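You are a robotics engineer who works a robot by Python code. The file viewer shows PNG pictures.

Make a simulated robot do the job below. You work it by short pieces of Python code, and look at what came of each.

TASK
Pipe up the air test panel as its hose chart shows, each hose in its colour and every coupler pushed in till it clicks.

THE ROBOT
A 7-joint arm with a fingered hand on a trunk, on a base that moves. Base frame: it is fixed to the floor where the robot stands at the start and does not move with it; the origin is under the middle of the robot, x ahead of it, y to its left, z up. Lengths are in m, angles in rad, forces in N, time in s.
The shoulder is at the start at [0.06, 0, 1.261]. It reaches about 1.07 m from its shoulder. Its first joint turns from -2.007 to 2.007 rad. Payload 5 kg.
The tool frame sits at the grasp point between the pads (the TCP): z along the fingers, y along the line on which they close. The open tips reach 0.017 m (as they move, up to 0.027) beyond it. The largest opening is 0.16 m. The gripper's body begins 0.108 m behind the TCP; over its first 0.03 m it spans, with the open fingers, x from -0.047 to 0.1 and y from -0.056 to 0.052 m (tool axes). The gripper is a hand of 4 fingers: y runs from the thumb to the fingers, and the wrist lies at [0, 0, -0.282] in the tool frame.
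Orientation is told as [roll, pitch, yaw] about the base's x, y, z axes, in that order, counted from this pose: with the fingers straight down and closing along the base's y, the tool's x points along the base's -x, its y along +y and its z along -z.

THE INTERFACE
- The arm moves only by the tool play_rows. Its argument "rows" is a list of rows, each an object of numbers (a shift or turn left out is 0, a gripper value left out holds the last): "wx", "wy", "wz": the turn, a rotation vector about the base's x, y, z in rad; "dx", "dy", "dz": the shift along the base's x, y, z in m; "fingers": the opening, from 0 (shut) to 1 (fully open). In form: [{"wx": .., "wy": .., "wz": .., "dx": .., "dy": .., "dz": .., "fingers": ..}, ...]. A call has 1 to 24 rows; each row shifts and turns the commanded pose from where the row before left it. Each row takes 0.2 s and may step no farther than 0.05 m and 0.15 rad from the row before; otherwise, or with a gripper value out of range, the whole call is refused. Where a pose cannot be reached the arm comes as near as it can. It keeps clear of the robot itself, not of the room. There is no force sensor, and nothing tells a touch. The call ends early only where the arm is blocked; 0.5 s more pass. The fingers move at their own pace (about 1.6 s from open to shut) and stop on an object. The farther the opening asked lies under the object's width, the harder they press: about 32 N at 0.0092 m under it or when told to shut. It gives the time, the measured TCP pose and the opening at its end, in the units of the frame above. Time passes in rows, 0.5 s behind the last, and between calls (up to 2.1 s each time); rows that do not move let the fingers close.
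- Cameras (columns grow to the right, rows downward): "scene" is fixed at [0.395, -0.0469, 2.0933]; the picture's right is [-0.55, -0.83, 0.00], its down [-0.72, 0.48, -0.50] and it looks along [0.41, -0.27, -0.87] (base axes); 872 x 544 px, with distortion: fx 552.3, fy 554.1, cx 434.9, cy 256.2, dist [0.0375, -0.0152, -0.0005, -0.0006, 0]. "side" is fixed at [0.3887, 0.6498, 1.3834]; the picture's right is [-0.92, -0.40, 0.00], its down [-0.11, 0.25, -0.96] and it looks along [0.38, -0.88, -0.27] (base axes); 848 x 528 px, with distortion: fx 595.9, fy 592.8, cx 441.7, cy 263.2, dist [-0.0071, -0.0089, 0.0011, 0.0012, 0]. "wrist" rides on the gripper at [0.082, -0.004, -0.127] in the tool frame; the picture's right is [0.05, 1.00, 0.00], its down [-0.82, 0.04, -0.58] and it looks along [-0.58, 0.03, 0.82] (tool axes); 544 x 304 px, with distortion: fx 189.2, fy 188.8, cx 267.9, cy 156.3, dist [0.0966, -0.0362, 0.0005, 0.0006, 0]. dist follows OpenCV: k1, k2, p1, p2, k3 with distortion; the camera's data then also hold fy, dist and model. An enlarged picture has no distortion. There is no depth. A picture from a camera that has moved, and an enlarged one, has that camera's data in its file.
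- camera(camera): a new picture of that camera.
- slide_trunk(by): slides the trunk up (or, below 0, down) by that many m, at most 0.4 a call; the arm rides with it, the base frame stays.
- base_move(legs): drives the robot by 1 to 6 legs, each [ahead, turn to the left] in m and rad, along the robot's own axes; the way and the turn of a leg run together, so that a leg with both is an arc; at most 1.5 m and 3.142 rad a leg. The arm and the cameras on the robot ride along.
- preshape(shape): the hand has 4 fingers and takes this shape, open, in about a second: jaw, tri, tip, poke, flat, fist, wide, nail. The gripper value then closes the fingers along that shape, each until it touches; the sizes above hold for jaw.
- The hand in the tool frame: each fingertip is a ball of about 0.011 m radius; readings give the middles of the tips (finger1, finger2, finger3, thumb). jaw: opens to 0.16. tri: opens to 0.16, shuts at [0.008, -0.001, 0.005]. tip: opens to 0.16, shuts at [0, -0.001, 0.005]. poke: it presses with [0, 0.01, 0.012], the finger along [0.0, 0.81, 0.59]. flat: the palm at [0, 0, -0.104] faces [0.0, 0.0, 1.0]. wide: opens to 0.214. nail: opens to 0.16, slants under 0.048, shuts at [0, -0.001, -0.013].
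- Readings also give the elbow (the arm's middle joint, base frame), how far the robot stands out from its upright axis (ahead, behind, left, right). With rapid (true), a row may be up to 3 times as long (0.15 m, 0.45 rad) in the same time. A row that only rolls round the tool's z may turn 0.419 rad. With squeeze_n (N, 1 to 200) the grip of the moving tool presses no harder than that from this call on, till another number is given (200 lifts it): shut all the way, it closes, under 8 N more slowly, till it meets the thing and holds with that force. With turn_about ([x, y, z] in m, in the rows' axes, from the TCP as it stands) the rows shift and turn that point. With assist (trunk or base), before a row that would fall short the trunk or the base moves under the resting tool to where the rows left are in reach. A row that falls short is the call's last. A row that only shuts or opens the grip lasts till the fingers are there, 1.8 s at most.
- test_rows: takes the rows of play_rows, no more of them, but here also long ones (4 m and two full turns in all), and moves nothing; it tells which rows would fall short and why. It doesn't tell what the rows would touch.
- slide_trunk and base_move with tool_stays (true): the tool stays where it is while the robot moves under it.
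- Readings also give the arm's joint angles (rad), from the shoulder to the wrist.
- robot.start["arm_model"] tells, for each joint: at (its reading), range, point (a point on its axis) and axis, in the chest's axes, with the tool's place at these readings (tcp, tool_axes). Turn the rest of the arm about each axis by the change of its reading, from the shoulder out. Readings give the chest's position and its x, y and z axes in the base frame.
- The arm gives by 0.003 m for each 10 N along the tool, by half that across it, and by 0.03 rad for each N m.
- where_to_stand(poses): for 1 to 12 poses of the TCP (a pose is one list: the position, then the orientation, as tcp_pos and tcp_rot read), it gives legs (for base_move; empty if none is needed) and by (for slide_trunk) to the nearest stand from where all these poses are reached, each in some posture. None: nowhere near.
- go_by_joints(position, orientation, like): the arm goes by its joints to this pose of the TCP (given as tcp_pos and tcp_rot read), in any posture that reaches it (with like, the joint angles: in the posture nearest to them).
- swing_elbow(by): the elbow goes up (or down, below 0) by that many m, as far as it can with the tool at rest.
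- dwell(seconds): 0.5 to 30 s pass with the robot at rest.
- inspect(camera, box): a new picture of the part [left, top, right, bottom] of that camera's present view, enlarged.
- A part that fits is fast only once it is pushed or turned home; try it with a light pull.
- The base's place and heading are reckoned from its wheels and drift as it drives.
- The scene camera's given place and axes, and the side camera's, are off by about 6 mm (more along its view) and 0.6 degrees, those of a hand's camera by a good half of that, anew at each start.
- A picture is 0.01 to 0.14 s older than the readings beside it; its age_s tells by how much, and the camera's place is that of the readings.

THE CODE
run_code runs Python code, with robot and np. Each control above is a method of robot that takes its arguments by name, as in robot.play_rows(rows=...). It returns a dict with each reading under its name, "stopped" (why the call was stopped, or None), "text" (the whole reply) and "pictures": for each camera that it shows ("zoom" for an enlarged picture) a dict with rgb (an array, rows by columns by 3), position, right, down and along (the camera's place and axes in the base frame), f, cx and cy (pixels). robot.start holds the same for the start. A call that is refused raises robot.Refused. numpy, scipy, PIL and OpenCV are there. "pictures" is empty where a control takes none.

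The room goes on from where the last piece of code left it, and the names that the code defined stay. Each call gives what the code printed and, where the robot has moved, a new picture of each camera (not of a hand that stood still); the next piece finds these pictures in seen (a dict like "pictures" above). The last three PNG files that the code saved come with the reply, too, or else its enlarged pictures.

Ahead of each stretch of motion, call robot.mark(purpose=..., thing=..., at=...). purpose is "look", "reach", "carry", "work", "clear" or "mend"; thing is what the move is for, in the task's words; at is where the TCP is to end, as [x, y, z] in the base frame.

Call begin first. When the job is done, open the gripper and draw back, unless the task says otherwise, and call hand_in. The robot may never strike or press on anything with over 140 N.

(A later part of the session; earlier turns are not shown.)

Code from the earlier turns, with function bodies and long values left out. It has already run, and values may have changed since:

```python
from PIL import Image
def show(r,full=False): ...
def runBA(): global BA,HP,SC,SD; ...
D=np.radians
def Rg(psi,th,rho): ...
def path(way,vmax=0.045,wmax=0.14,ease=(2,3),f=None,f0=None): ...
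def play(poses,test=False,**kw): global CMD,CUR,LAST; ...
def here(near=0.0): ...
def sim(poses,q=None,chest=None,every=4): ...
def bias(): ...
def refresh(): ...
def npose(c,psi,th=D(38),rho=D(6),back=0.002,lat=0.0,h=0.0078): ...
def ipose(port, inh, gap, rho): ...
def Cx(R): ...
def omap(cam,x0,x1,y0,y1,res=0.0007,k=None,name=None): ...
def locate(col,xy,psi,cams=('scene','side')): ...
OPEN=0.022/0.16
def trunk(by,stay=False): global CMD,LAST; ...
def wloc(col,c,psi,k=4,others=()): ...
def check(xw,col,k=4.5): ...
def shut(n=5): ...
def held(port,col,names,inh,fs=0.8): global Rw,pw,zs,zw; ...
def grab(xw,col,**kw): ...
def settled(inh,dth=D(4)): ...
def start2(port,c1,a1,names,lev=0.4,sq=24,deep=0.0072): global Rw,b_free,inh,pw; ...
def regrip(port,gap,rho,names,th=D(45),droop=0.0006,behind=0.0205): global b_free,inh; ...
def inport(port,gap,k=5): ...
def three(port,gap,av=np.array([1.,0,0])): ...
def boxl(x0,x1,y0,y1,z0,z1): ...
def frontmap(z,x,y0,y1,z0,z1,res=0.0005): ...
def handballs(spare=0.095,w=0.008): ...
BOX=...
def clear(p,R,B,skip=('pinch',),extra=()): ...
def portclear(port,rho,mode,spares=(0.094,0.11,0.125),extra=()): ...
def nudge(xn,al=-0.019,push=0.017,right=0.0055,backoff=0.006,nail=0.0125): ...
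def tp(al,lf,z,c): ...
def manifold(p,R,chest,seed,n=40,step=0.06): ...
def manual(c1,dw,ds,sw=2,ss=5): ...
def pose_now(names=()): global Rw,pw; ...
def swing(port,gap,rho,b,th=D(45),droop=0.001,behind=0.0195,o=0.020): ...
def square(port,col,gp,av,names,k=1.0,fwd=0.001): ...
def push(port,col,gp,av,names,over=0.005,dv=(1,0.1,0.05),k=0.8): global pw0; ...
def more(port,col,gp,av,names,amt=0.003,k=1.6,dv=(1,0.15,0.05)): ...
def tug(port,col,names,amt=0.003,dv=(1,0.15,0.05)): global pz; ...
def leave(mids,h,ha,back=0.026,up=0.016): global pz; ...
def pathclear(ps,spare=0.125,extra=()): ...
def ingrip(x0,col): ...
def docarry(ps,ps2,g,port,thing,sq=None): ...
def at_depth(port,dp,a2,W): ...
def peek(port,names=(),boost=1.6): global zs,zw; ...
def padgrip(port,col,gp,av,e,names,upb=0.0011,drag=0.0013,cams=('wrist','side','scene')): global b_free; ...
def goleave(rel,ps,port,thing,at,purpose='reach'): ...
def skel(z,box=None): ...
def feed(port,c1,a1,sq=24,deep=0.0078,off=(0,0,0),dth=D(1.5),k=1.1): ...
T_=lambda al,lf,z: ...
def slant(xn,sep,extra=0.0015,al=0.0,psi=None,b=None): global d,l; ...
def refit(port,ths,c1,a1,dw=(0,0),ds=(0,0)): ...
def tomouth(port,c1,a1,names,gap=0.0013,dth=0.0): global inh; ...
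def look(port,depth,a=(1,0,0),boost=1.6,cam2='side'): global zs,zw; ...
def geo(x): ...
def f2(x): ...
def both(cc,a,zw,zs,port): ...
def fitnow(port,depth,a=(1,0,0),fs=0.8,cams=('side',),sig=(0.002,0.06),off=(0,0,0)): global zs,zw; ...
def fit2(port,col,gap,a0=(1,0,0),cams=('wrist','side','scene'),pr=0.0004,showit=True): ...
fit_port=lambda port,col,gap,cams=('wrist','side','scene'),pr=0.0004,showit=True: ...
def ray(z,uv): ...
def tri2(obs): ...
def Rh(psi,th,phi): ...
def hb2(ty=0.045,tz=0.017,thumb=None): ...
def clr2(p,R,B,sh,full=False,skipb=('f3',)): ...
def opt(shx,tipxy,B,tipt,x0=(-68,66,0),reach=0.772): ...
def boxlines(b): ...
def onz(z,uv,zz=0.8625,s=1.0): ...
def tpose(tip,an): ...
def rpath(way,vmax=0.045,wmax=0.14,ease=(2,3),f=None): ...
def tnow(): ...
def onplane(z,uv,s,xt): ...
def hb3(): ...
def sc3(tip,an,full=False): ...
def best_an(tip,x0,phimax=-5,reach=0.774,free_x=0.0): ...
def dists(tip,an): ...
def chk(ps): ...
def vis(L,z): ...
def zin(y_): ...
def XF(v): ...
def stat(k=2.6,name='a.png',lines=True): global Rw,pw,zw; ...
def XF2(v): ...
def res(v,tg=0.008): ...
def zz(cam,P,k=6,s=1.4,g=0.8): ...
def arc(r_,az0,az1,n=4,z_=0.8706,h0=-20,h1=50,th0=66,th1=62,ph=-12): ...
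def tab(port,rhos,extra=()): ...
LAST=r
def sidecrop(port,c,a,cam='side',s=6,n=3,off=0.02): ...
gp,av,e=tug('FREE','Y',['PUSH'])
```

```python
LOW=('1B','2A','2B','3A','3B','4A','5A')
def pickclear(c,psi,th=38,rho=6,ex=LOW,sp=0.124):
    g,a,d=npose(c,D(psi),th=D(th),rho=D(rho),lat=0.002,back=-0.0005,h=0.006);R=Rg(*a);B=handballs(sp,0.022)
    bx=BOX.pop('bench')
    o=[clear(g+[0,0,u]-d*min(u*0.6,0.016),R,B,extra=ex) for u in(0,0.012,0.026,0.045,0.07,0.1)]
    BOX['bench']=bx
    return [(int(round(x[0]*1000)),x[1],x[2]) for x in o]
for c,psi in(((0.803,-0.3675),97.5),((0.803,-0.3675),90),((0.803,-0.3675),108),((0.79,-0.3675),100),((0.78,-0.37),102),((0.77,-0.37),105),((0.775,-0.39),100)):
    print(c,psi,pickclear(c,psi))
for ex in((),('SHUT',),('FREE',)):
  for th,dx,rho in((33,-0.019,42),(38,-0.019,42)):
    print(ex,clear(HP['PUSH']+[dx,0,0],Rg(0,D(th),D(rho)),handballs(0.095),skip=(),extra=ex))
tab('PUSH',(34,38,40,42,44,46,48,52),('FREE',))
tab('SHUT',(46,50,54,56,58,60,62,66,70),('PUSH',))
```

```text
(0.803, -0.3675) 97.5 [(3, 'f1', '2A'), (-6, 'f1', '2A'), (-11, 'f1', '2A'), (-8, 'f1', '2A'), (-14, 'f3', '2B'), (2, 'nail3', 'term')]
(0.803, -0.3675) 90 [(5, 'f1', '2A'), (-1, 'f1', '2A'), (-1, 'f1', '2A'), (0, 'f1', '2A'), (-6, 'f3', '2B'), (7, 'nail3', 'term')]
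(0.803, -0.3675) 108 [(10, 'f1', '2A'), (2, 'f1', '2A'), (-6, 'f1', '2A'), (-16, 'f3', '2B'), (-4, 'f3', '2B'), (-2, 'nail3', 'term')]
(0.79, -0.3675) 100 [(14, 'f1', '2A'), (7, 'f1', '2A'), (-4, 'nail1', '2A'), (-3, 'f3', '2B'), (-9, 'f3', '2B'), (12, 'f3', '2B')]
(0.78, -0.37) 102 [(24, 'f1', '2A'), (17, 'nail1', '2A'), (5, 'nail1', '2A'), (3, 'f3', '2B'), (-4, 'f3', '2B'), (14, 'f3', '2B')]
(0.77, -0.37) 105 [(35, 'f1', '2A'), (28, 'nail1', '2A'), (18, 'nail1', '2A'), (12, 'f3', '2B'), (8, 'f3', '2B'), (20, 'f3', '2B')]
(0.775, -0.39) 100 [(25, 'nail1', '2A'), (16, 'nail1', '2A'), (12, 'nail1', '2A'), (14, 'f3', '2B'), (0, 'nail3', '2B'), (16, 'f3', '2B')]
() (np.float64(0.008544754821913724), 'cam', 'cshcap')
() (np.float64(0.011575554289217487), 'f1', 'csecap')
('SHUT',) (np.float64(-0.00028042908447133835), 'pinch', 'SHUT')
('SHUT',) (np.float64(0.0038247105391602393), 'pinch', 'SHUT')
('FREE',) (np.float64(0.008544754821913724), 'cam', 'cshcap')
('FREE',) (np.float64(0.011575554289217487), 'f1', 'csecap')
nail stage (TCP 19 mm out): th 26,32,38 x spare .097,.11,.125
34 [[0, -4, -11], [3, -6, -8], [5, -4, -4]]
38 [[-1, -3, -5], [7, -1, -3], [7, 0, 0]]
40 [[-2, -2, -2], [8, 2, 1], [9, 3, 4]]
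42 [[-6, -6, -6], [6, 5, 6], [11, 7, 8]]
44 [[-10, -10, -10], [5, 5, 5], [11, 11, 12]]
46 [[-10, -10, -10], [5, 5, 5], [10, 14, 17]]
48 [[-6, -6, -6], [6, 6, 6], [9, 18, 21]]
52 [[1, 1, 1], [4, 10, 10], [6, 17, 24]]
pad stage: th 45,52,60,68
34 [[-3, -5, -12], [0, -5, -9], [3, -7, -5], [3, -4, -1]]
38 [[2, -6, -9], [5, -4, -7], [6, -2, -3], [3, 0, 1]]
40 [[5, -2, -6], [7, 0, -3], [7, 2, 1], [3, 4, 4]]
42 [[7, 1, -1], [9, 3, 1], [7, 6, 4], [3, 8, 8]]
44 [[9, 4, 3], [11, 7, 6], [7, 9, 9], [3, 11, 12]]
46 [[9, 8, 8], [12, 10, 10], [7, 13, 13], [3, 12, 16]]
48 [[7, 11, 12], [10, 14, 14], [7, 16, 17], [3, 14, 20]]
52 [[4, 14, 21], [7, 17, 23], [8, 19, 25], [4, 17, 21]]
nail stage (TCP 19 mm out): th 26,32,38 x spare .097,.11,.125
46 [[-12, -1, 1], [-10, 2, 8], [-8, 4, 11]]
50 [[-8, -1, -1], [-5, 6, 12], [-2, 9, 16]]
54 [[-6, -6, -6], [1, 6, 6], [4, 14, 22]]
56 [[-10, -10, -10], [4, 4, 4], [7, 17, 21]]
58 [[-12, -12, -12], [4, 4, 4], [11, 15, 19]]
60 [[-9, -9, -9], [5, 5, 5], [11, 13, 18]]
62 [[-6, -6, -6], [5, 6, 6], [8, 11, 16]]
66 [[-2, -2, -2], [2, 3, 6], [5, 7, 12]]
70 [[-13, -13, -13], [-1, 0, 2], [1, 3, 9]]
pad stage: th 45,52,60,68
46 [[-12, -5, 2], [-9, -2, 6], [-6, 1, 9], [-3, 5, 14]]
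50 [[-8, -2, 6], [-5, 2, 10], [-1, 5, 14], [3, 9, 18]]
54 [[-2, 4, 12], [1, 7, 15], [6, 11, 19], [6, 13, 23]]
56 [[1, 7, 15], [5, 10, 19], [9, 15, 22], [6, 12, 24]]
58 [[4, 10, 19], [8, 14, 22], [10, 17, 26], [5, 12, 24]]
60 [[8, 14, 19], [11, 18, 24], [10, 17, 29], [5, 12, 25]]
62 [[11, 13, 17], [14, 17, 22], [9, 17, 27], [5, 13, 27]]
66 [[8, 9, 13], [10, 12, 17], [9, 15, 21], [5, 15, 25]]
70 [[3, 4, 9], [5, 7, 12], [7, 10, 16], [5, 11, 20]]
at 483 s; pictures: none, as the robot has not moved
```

```python
def clear2(p,R,B,ex):
    B=[b for b in B];P=p+np.array([b[1] for b in B])@R.T;r=np.array([b[2] for b in B]);best=(9,'','')
    for n in ex:
        for rr,x0 in((0.0072,0.924),(0.0047,0.916)):
            q=np.c_[np.linalg.norm(P[:,1:]-HP[n][1:],axis=1)-rr,x0-P[:,0]]
            d=np.linalg.norm(np.maximum(q,0),axis=1)+np.minimum(q.max(1),0)-r;i=d.argmin()
            if d[i]<best[0]: best=(d[i],B[i][0],n)
    return best
cB=np.array([0.8033,-0.3675,0.8674])
for psi in(86,90,94,97):
  for rho in(4,6):
    g,a,d=npose(cB,D(psi),rho=D(rho),lat=0.002,back=-0.0005,h=0.006);R=Rg(*a)
    print(psi,rho,[(int(round(c[0]*1000)),c[1]) for c in (clear2(g+o,R,handballs(0.124,0.022),LOW) for o in([0,0,0],[0,0,0.006],[-0.002,-0.006,0.012],[-0.006,-0.012,0.014],[-0.02,-0.02,0.015],[-0.04,-0.035,0.016],[-0.06,-0.045,0.02],[-0.06,-0.045,0.07]))])
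g,a,d=npose(cB,D(91),lat=0.002,back=-0.0005,h=0.006)
M=(g+[-0.062,-0.046,0.17],a)
rel,ps=leave([([0.83,-0.545,1.10],[22,47,25])],*M)
q=sim(ps,every=3);print(pathclear(ps,0.124,('GRIP',)))
ch=np.array(LAST['chest position'])-[0,0,0.1]
ps3=path([(M[0]-[0,0,0.1],a),(g+[-0.058,-0.044,0.024],a),(g+[-0.035,-0.03,0.0165],a),(g+[-0.012,-0.015,0.0155],a)],vmax=0.022,f=OPEN)
q=sim(ps3,q,ch,every=3)
ih=(np.array([-0.0015,-0.0023,0.001]),np.array([np.cos(D(34)),0.012,np.sin(D(34))]))
g2,a2=ipose('PUSH',ih,0.005,D(45))
sim(path([(g,a),(g+[-0.05,-0.035,0.02],a),(np.array([0.76,-0.44,0.99]),D(np.array([60,36,20.]))),(g2+[-0.04,0,0],a2),(g2,a2)]),q,ch);
```

```text
86 4 [(13, 'f1'), (8, 'f1'), (8, 'f1'), (7, 'f1'), (13, 'f1'), (22, 'nail1'), (38, 'nail1'), (37, 'nail3')]
86 6 [(10, 'f1'), (5, 'f1'), (7, 'f1'), (8, 'f1'), (14, 'f1'), (21, 'nail1'), (39, 'nail1'), (38, 'nail3')]
90 4 [(9, 'f1'), (4, 'f1'), (3, 'f1'), (8, 'f1'), (17, 'f1'), (25, 'nail1'), (39, 'nail1'), (37, 'nail3')]
90 6 [(7, 'f1'), (1, 'f1'), (1, 'f1'), (7, 'f1'), (15, 'f1'), (24, 'nail1'), (39, 'nail1'), (37, 'nail3')]
94 4 [(6, 'f1'), (2, 'f1'), (-1, 'f1'), (3, 'f1'), (14, 'f1'), (30, 'nail1'), (41, 'nail1'), (39, 'nail3')]
94 6 [(5, 'f1'), (0, 'f1'), (-2, 'f1'), (3, 'f1'), (11, 'nail1'), (29, 'nail1'), (42, 'nail1'), (39, 'nail3')]
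97 4 [(6, 'f1'), (1, 'f1'), (-1, 'f1'), (1, 'f1'), (12, 'nail1'), (29, 'nail1'), (45, 'nail1'), (37, 'nail3')]
97 6 [(4, 'f1'), (1, 'f1'), (-3, 'f1'), (1, 'f1'), (9, 'nail1'), (28, 'nail1'), (45, 'nail1'), (37, 'nail3')]
0 [ 0.39  1.31 -0.82  1.33 -0.48 -1.02  2.34] 0.0 elbow [ 0.63 -0.17  1.42] wrist [ 0.71 -0.5   1.21]
3 [ 0.5   1.15 -0.82  1.48 -0.72 -1.39  2.44] 0.0 elbow [ 0.6  -0.2   1.48] wrist [ 0.62 -0.53  1.27]
6 [ 0.63  1.16 -0.79  1.33 -0.97 -1.73  2.55] 0.0 elbow [ 0.57 -0.24  1.47] wrist [ 0.6  -0.58  1.29]
9 [ 0.68  1.23 -0.76  1.13 -1.14 -1.99  2.59] 0.0 elbow [ 0.57 -0.26  1.45] wrist [ 0.63 -0.61  1.29]
12 [ 0.64  1.32 -0.76  0.98 -1.26 -2.15  2.55] 0.0 elbow [ 0.58 -0.25  1.42] wrist [ 0.7  -0.6   1.27]
14 [ 0.62  1.34 -0.77  0.94 -1.29 -2.17  2.52] 0.0001 elbow [ 0.59 -0.24  1.41] wrist [ 0.72 -0.59  1.26]
(np.float64(25.8), 0, ('f1', 'cgcap'))
0 [ 0.62  1.36 -0.77  0.94 -1.28 -2.17  2.52] 0.0 elbow [ 0.59 -0.24  1.3 ] wrist [ 0.72 -0.59  1.15]
3 [ 0.62  1.44 -0.76  0.87 -1.27 -2.11  2.5 ] 0.0 elbow [ 0.59 -0.25  1.27] wrist [ 0.73 -0.58  1.11]
6 [ 0.58  1.45 -0.74  0.83 -1.27 -2.09  2.56] 0.0001 elbow [ 0.6  -0.24  1.26] wrist [ 0.77 -0.56  1.1 ]
7 [ 0.58  1.46 -0.74  0.83 -1.27 -2.08  2.56] 0.0 elbow [ 0.6  -0.23  1.26] wrist [ 0.77 -0.56  1.1 ]
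0 [ 0.56  1.47 -0.75  0.85 -1.26 -2.06  2.53] 0.0 elbow [ 0.61 -0.23  1.26] wrist [ 0.77 -0.55  1.09]
4 [ 0.57  1.24 -0.81  1.22 -1.18 -1.97  2.41] 0.0 elbow [ 0.59 -0.23  1.35] wrist [ 0.66 -0.58  1.17]
8 [ 0.41  1.04 -0.93  1.66 -0.97 -1.64  2.26] 0.0 elbow [ 0.6  -0.17  1.42] wrist [ 0.59 -0.51  1.22]
12 [ 0.11  1.   -1.05  1.88 -0.69 -1.14  2.19] 0.0 elbow [ 0.62 -0.07  1.44] wrist [ 0.62 -0.41  1.23]
16 [-0.06  1.12 -1.09  1.68 -0.75 -0.6   2.36] 0.0 elbow [ 0.65 -0.01  1.4 ] wrist [ 0.75 -0.36  1.23]
17 [-0.06  1.12 -1.08  1.64 -0.79 -0.57  2.39] 0.0 elbow [ 0.65 -0.01  1.4 ] wrist [ 0.76 -0.36  1.23]
at 483 s; pictures: none, as the robot has not moved
```

```python
g,a,d=npose(cB,D(88.5),rho=D(5.5),lat=0.002,back=-0.0005,h=0.006)
M=(g+[-0.062,-0.046,0.17],a)
rel,ps=leave([([0.83,-0.545,1.10],[22,47,25])],*M)
goleave(rel,ps,'FREE','blue hose coupler (5A) for PUSH',g)
trunk(-0.1)
ps3=path([here(1.5),(g+[-0.060,-0.045,0.035],a),(g+[-0.05,-0.04,0.021],a)],vmax=0.025,ease=(1,1),f=OPEN)
r=play(ps3);show(r);refresh();print(bias()*1000)
xw,z=wloc('B',cB,D(97),3.0)
Image.fromarray(zz('side',[0.84,-0.38,0.91],4)).save('b.png')
Image.fromarray(zz('side',HP['FREE']+[-0.01,-0.02,0],6)).save('c.png')
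```

```text
t 487.9 stop None tcp [ 0.7412 -0.4157  1.0356] rot [ 0.12   0.659 -1.529] w 0.0217
 tips [[0.0304, 0.1238, -0.015], [0.0011, 0.0222, -0.0118], [-0.0298, 0.1252, -0.0148], [-0.0002, -0.0237, -0.0136]]
 q [0.613, 1.347, -0.785, 0.963, -1.264, -2.155, 2.538] elbow [0.593, -0.2409, 1.4084] chest [0.2332, 0.0005, 1.3478]
cmd-meas [-0.3823  2.2695  1.8056] [88.1839 37.9385  5.419 ]
t 489.6 stop None tcp [ 0.7405 -0.4144  0.9361] rot [ 0.12   0.657 -1.529] w 0.0217
 tips [[0.0304, 0.1238, -0.015], [0.0011, 0.0222, -0.0118], [-0.0298, 0.1252, -0.0148], [-0.0002, -0.0237, -0.0136]]
 q [0.607, 1.351, -0.796, 0.965, -1.25, -2.162, 2.539] elbow [0.5933, -0.239, 1.3071] chest [0.2333, 0.0013, 1.2493]
t 490.8 stop None tcp [ 0.753  -0.4071  0.8866] rot [ 0.12   0.659 -1.529] w 0.0217
 tips [[0.0304, 0.1238, -0.015], [0.0011, 0.0222, -0.0118], [-0.0298, 0.1252, -0.0148], [-0.0002, -0.0237, -0.0136]]
 q [0.616, 1.445, -0.78, 0.89, -1.244, -2.1, 2.524] elbow [0.5935, -0.2464, 1.2707] chest [0.2334, 0.0012, 1.2493]
[-0.4187  1.1561  1.3954]
coupler [ 0.8042 -0.3679  0.8674] 97.39005214636853 5.7303039258203476e-05 [222]
at 491 s; pictures: scene, wrist, side, a.png, b.png, c.png
```

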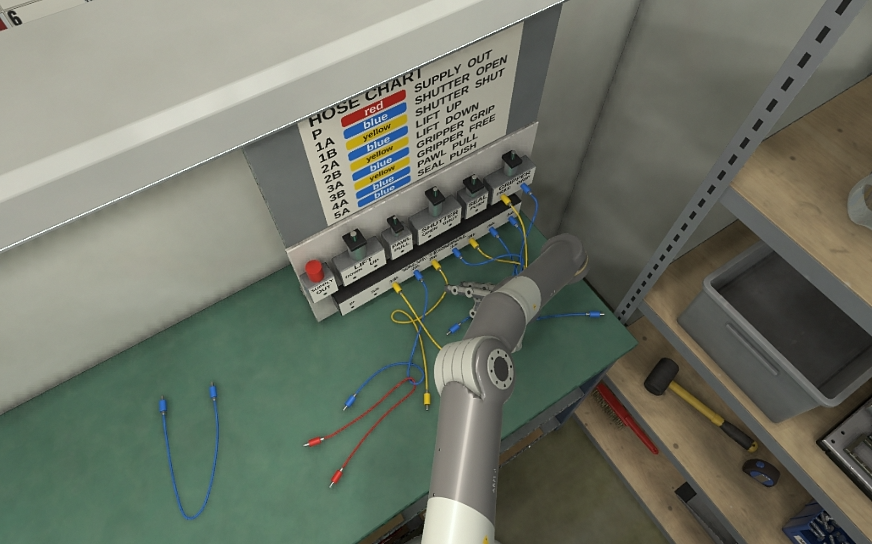

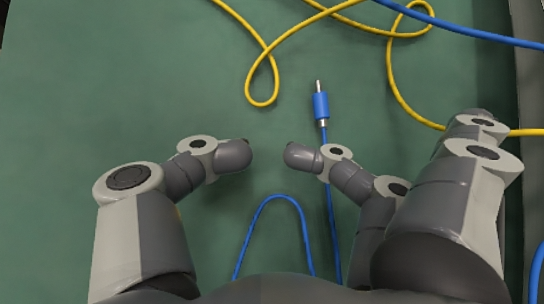

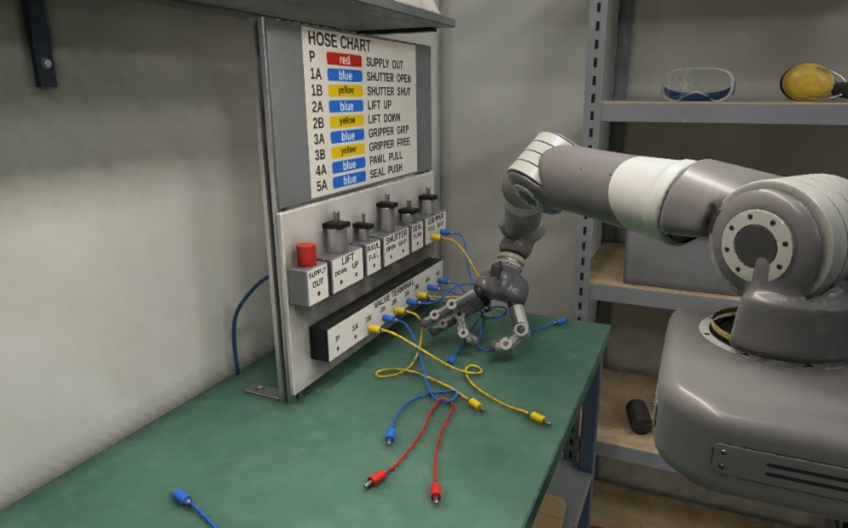

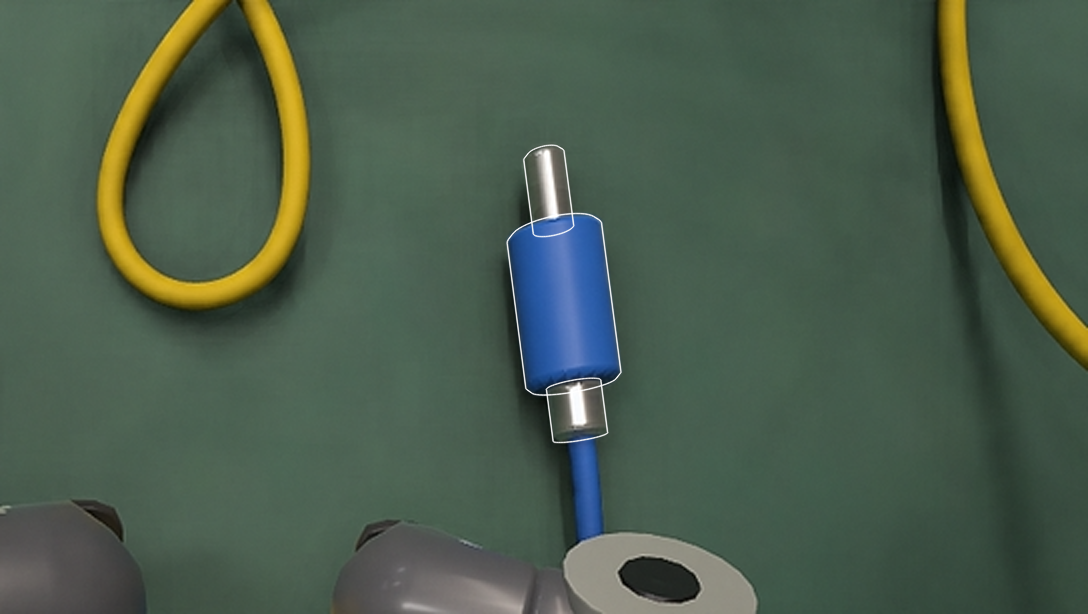

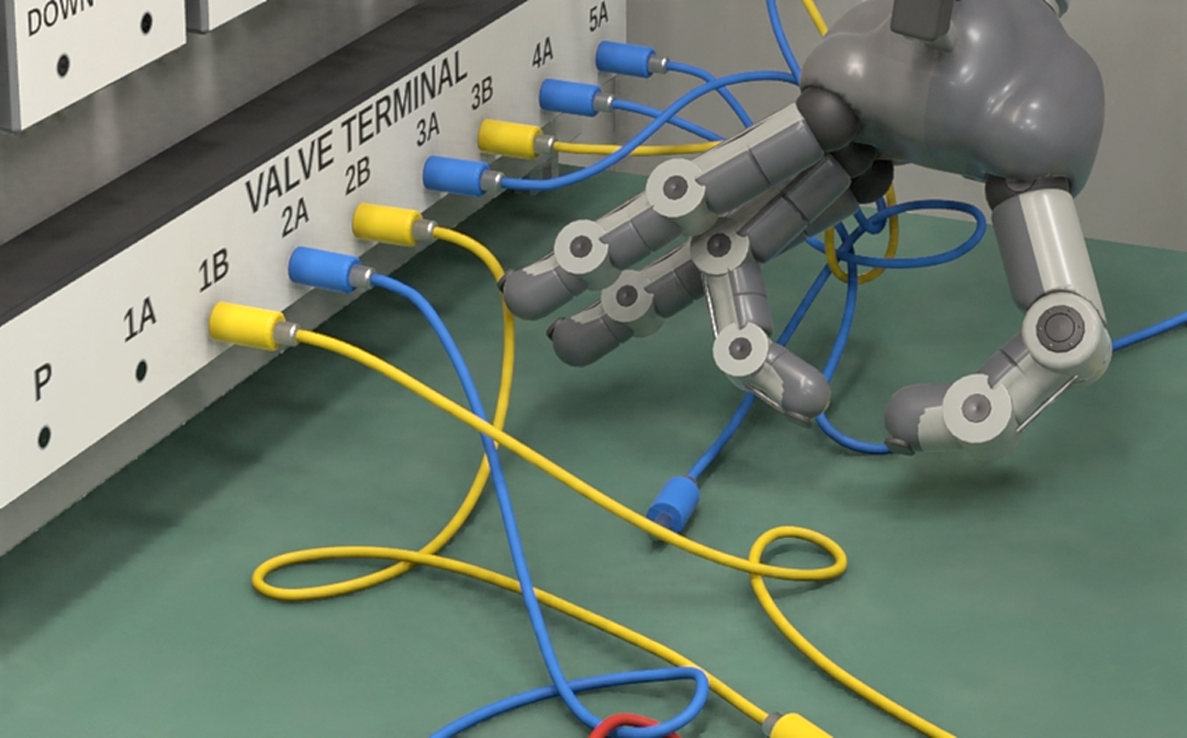

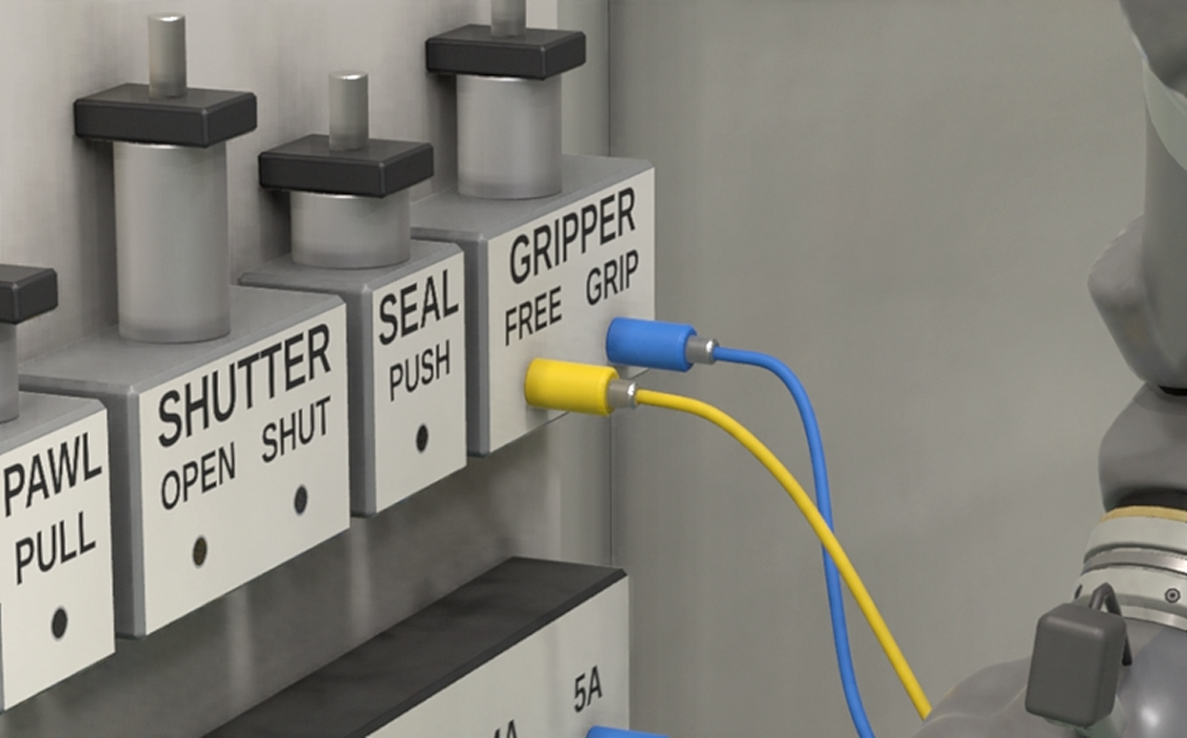

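```python
b=bias();g,a,d=npose(xw[:3],D(89),rho=D(5.5),lat=0.0018,back=-0.0005,h=0.0056);g=g+b
ps=path([here(1.5),(g+[-0.022,-0.028,0.0135],a),(g+[0.0005,-0.016,0.008],a),(g+[0.0005,-0.006,0.002],a),(g,a)],vmax=0.012,ease=(1,3))
print([int(round(clear2(p-b,R,handballs(0.124,0.022),LOW)[0]*1000)) for p,R,f in ps])
r=play(ps);show(r)
xw,inh=check(xw,'B',3.5)
Image.fromarray(zz('side',[0.86,-0.37,0.91],4)).save('b.png')
```

```text
[25, 19, 17, 10, 5, 6, 10, 9, 8]
t 492.9 stop None tcp [ 0.8039 -0.3683  0.867 ] rot [ 0.119  0.658 -1.519] w 0.0217
 tips [[0.0304, 0.1238, -0.015], [0.0011, 0.0222, -0.0118], [-0.0298, 0.1252, -0.0148], [-0.0002, -0.0237, -0.0136]]
 q [0.55, 1.48, -0.75, 0.843, -1.244, -2.033, 2.569] elbow [0.6106, -0.2262, 1.2536] chest [0.2333, 0.0014, 1.2493]
coupler [ 0.8042 -0.3685  0.8674] 97.369232917629 7.631078565956352e-05 [325]
in hand mm [ 0.3315  0.7202 -0.6918] [ 0.7886 -0.1506  0.5961] tcp z 0.8665861589002085 cmd-meas [-0.6433  2.1205  1.4092] [88.6664 37.9098  5.3893]
at 493 s; pictures: scene, wrist, side, a.png, b.png
```

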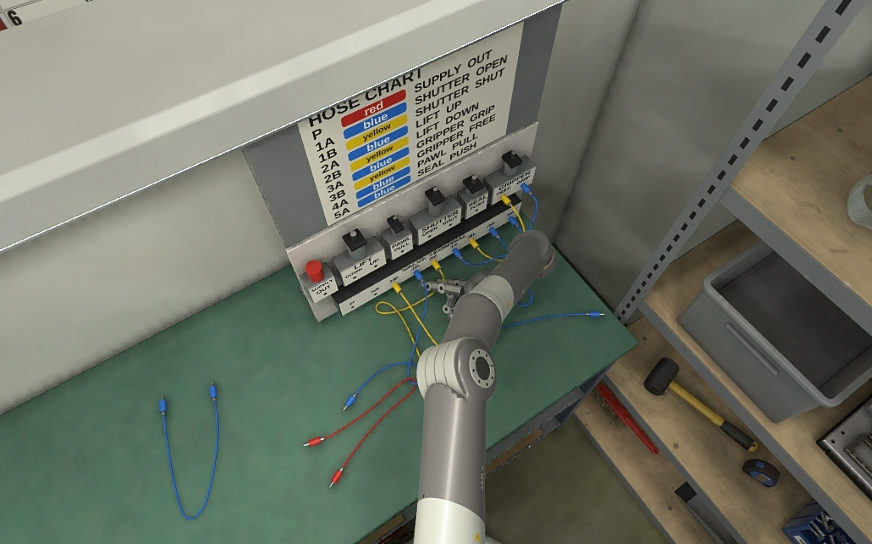

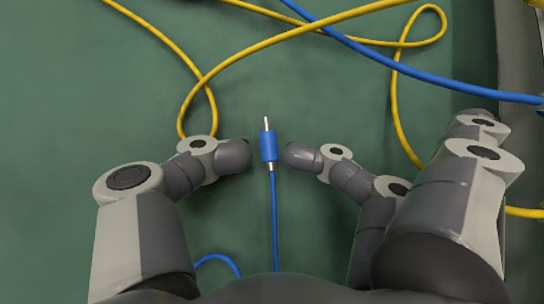

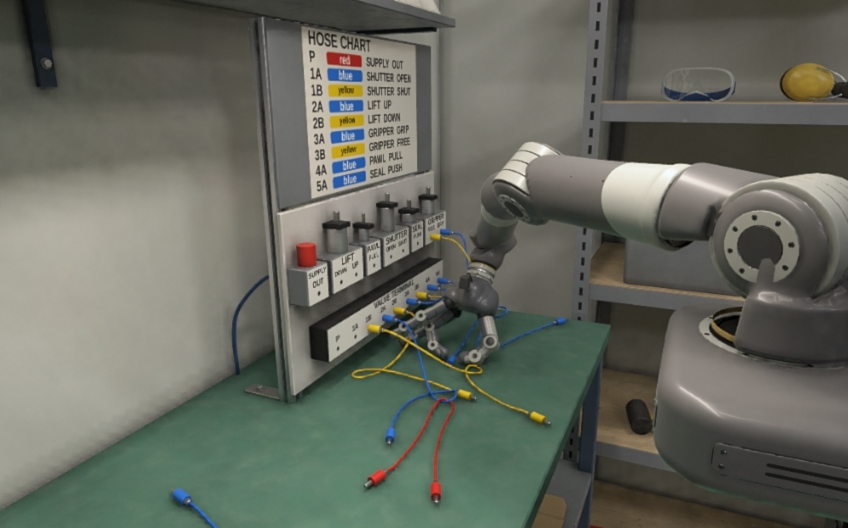

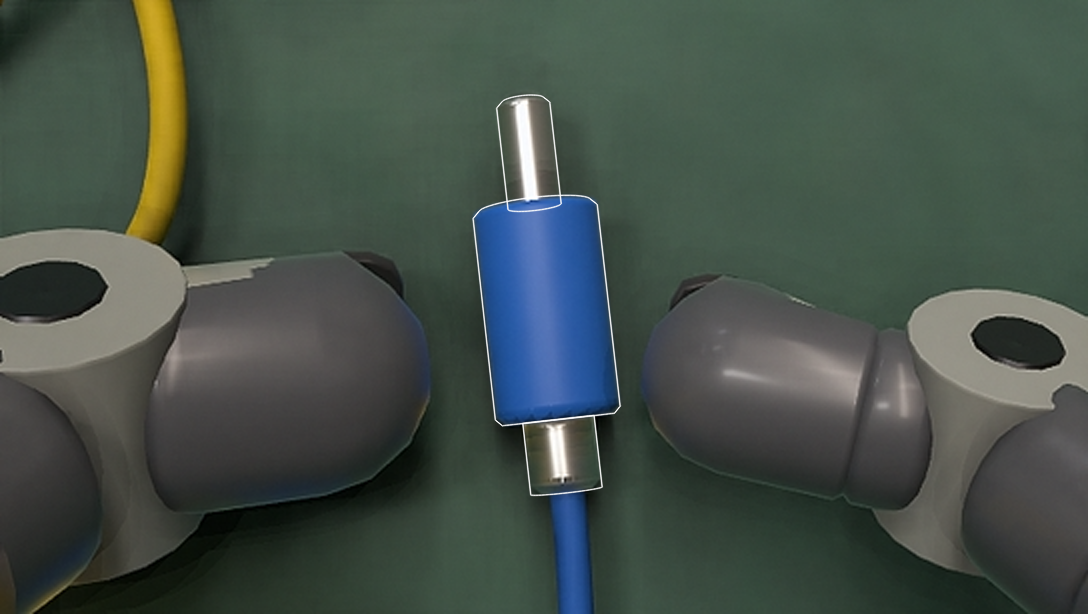

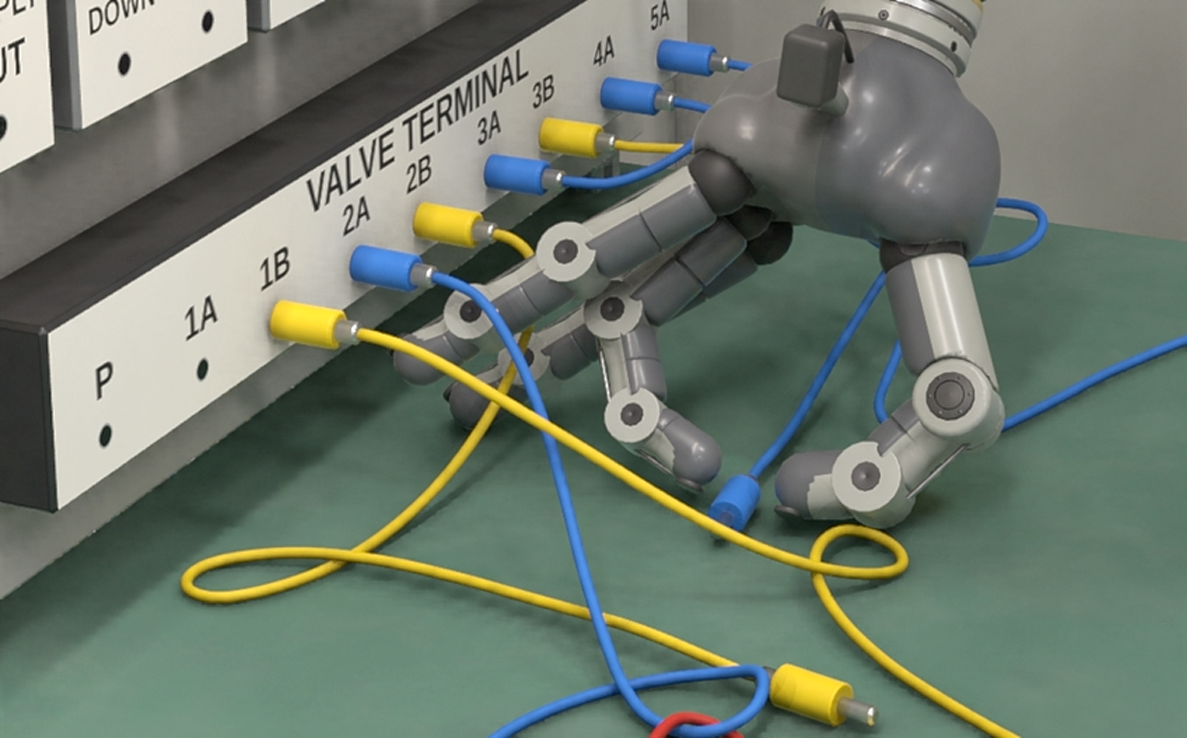

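```python
shut(6);refresh()
xw,ih0=check(np.r_[xw[:3]+[-0.002,0,0],D(92),0],'B',3.5);print(LAST['fingertips'])
```

```text
width 0.0051 t 494.4
coupler [ 0.8006 -0.3687  0.8674] 84.52255887846941 0.00028522861797439074 [247]
in hand mm [ 0.0977 -3.4345 -0.6159] [0.783  0.0727 0.6177] tcp z 0.8672077490277963 cmd-meas [-1.1644  2.3206  0.7876] [88.7157 37.8384  5.8691]
[[0.0302, 0.1167, -0.0084], [-0.0003, 0.0115, -0.0111], [-0.0305, 0.1182, -0.0092], [-0.0006, -0.017, -0.0144]]
at 494 s; pictures: scene, wrist, side, a.png
```

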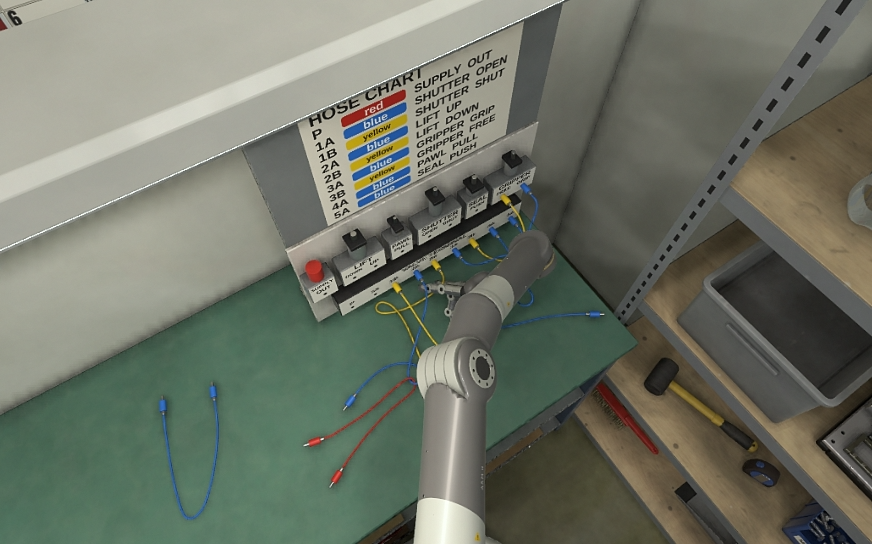

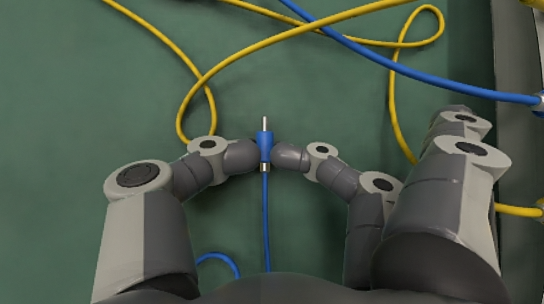

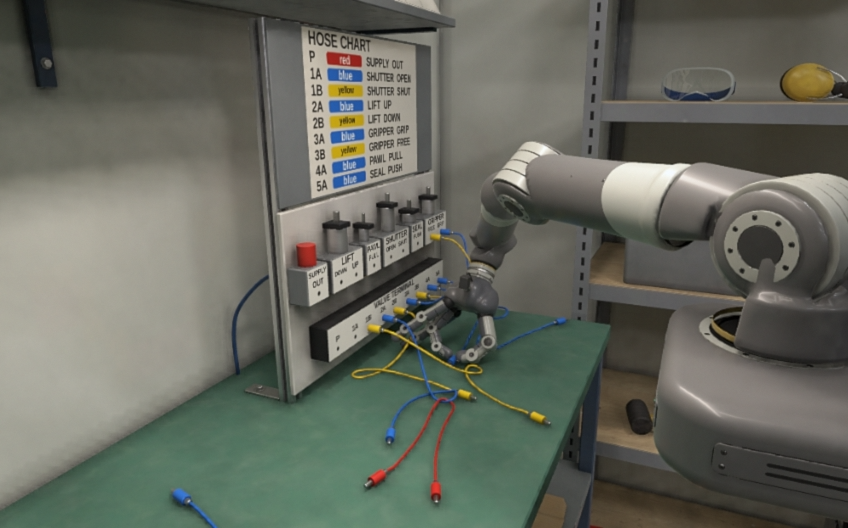

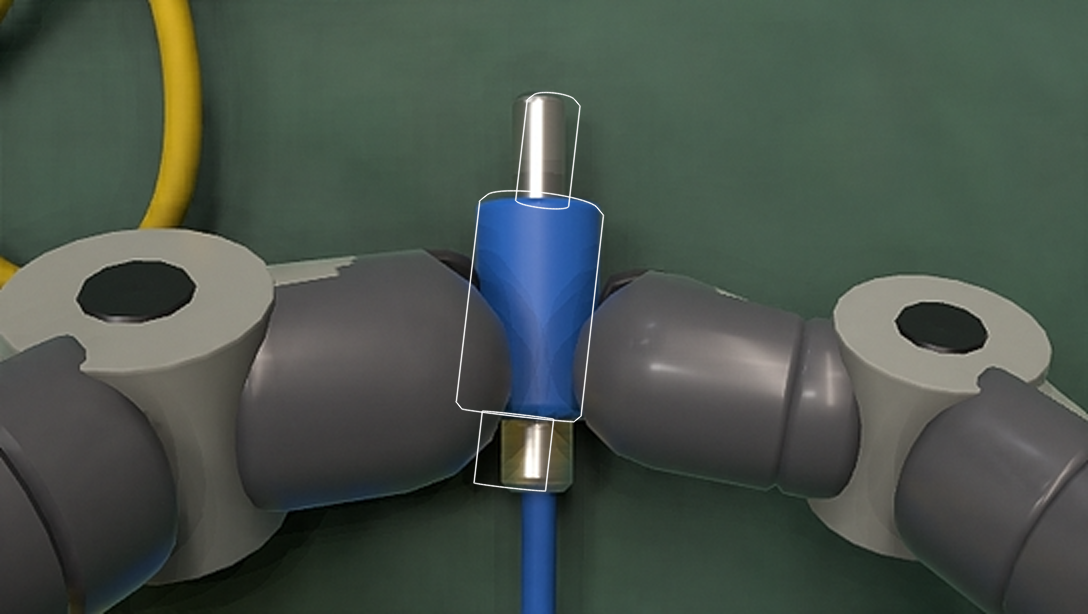

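```python
inh=ingrip(xw,'B');print(inh)
g,a=ipose('PUSH',inh,0.005,D(46));g=g+[0.0005,0,0];p0,a0=here(1.5)
way=[(p0,a0),(p0+[-0.004,-0.008,0.008],a0),(p0+[-0.025,-0.028,0.016],a0),(p0+[-0.055,-0.05,0.04],a0),(np.array([0.748,-0.435,0.98]),D(np.array([72,36,15.]))),(np.array([0.81,-0.485,1.05]),D(np.array([28,34,37.]))),(g+[-0.04,0,0.002],a)]
ps=path(way,ease=(4,1),wmax=0.147,vmax=0.04);ps2=path([(g+[-0.04,0,0.002],a),(g,a)],vmax=0.016,ease=(0,3))
print(len(ps),[int(round(clear2(p,R,handballs(0.112),LOW+('FREE','GRIP'))[0]*1000)) for p,R,f in ps+ps2],pathclear(ps2,0.095),pathclear(ps2,0.112))
sim(ps+ps2,every=6)
robot.mark(purpose='carry',thing='blue hose coupler to port PUSH',at=(g+[0.011,0,0]).tolist())
r=play(ps[:8]);assert not r['stopped'] and r['width']>0.002
r=play(ps[8:],squeeze_n=9);show(r);assert not r['stopped'] and r['width']>0.002
r=play(ps2);show(r)
names=['SHUT','OPEN']
c1,a1=held('PUSH','B',names,inh);sidecrop('PUSH',c1,a1)
```

```text
in hand [-0.0601 -2.8859 -0.667 ] [0.7897 0.     0.6134]
(array([-0.0006, -0.0029,  0.0005]), array([0.8306, 0.012 , 0.5569]))
17 [12, 20, 30, 40, 43, 58, 79, 97, 85, 79, 79, 81, 84, 86, 85, 79, 69, 63, 59, 56, 55, 54] (np.float64(14.3), 4, ('f1', 'csecap')) (np.float64(13.0), 4, ('f1', 'cgcap'))
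0 [ 0.56  1.47 -0.75  0.83 -1.25 -2.05  2.58] 0.0 elbow [ 0.61 -0.23  1.26] wrist [ 0.78 -0.54  1.09]
6 [ 0.56  1.18 -0.85  1.29 -1.16 -1.95  2.39] 0.0 elbow [ 0.59 -0.22  1.37] wrist [ 0.64 -0.57  1.2 ]
12 [ 0.2   0.99 -1.02  1.84 -0.74 -1.31  2.16] 0.0 elbow [ 0.62 -0.1   1.44] wrist [ 0.61 -0.43  1.24]
18 [-0.07  1.13 -1.1   1.69 -0.7  -0.6   2.32] 0.0 elbow [ 0.65 -0.01  1.4 ] wrist [ 0.75 -0.35  1.23]
21 [-0.06  1.14 -1.08  1.64 -0.75 -0.56  2.35] 0.0 elbow [ 0.65 -0.01  1.39] wrist [ 0.76 -0.35  1.23]
t 498.9 stop None tcp [ 0.8798 -0.5232  1.0675] rot [ 0.893  0.391 -2.69 ] w 0.0036
 tips [[0.0294, 0.095, 0.004], [-0.0003, 0.0119, -0.0108], [-0.0297, 0.0952, 0.004], [-0.0002, -0.0167, -0.0134]]
 q [-0.089, 1.134, -1.136, 1.761, -0.644, -0.672, 2.304] elbow [0.6536, -0.0023, 1.3956] chest [0.2328, -0.0007, 1.2469]
t 500.6 stop None tcp [ 0.9196 -0.5227  1.065 ] rot [ 0.894  0.389 -2.688] w 0.0036
 tips [[0.0304, 0.1041, 0.0], [-0.0003, 0.0119, -0.0108], [-0.03, 0.1042, 0.0001], [-0.0002, -0.0167, -0.0134]]
 q [-0.073, 1.164, -1.11, 1.644, -0.74, -0.583, 2.388] elbow [0.6558, -0.0091, 1.3886] chest [0.2333, 0.001, 1.2482]
SHUT [ 1.6 -3.4] | 
tip-hole mm [-4.7787  0.7931 -0.0037] axis [0.9958 0.0711 0.0582] in hand [-0.11   -2.4454 -0.2954] [0.8791 0.0008 0.4766] cmd-meas [0.1031 1.2797 2.3666] pnp 0.3
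at 501 s; pictures: scene, wrist, side, a.png, b.png
```

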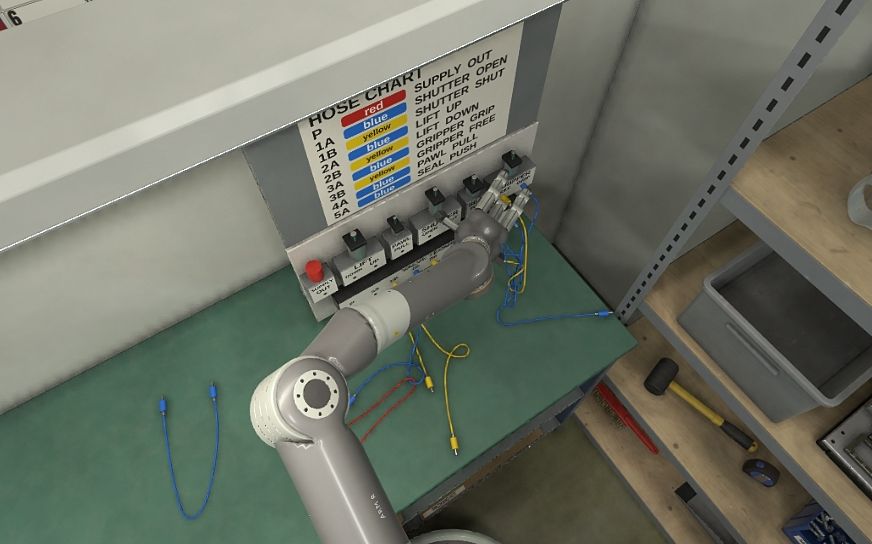

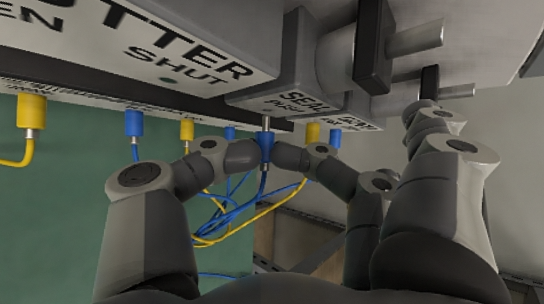

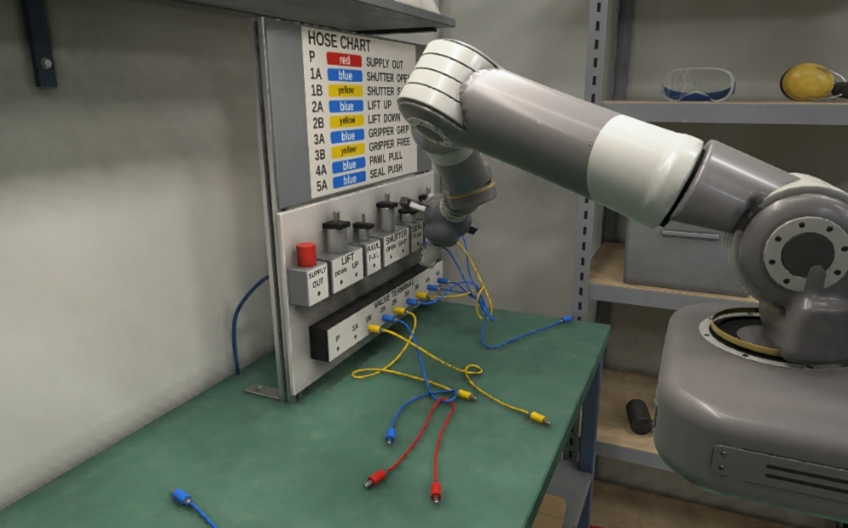

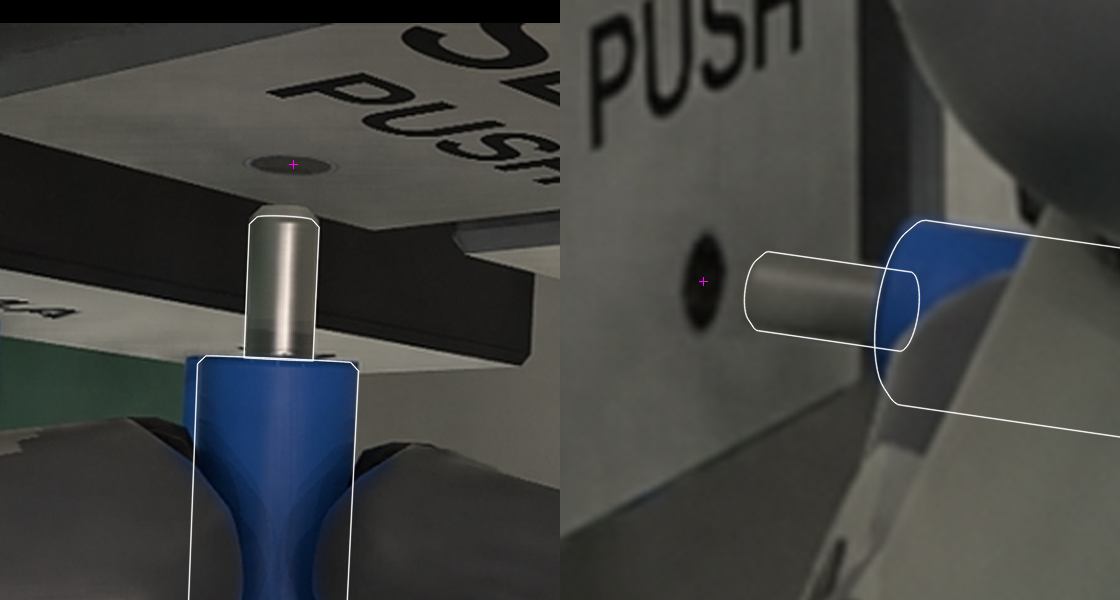

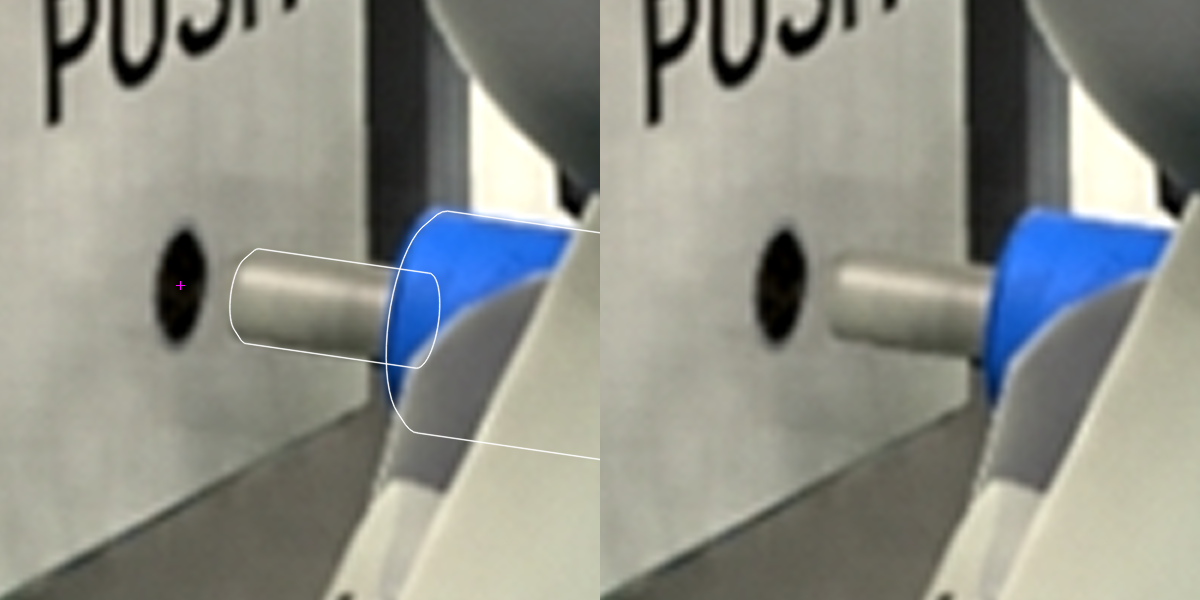

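```python
c2=manual(c1,(2,-3),(0,0))
c1,a1=tomouth('PUSH',c2,a1,['SHUT'],gap=0.0012,dth=D(-0.5));sidecrop('PUSH',c1,a1)
Image.fromarray(omap('scene',0.56,0.86,-0.76,-0.42,0.0005)).save('c.png')
```

```text
shift mm [ 0.241  -0.4433 -0.1451] resid px [ 0.3868  0.4743 -0.4541  0.2617]
clear (np.float64(0.011060516278339502), 'nail1', 'cgcap')
t 501.8 stop None tcp [ 0.9227 -0.5223  1.0654] rot [ 0.888  0.388 -2.695] w 0.0036
 tips [[0.0304, 0.1041, 0.0], [-0.0003, 0.0119, -0.0108], [-0.03, 0.1042, 0.0001], [-0.0002, -0.0167, -0.0134]]
 q [-0.068, 1.157, -1.098, 1.628, -0.78, -0.559, 2.409] elbow [0.6562, -0.0116, 1.3882] chest [0.2334, 0.0012, 1.2482]
[ 0.9897 32.6265 45.9957]
SHUT [ 3.7 11. ] | 
cmd-meas [0.2461 0.6306 1.7114]
tip-hole mm [-1.3354  0.5136  0.5803] axis [0.9965 0.0649 0.0536]
at 502 s; pictures: scene, wrist, side, a.png, b.png, c.png
```

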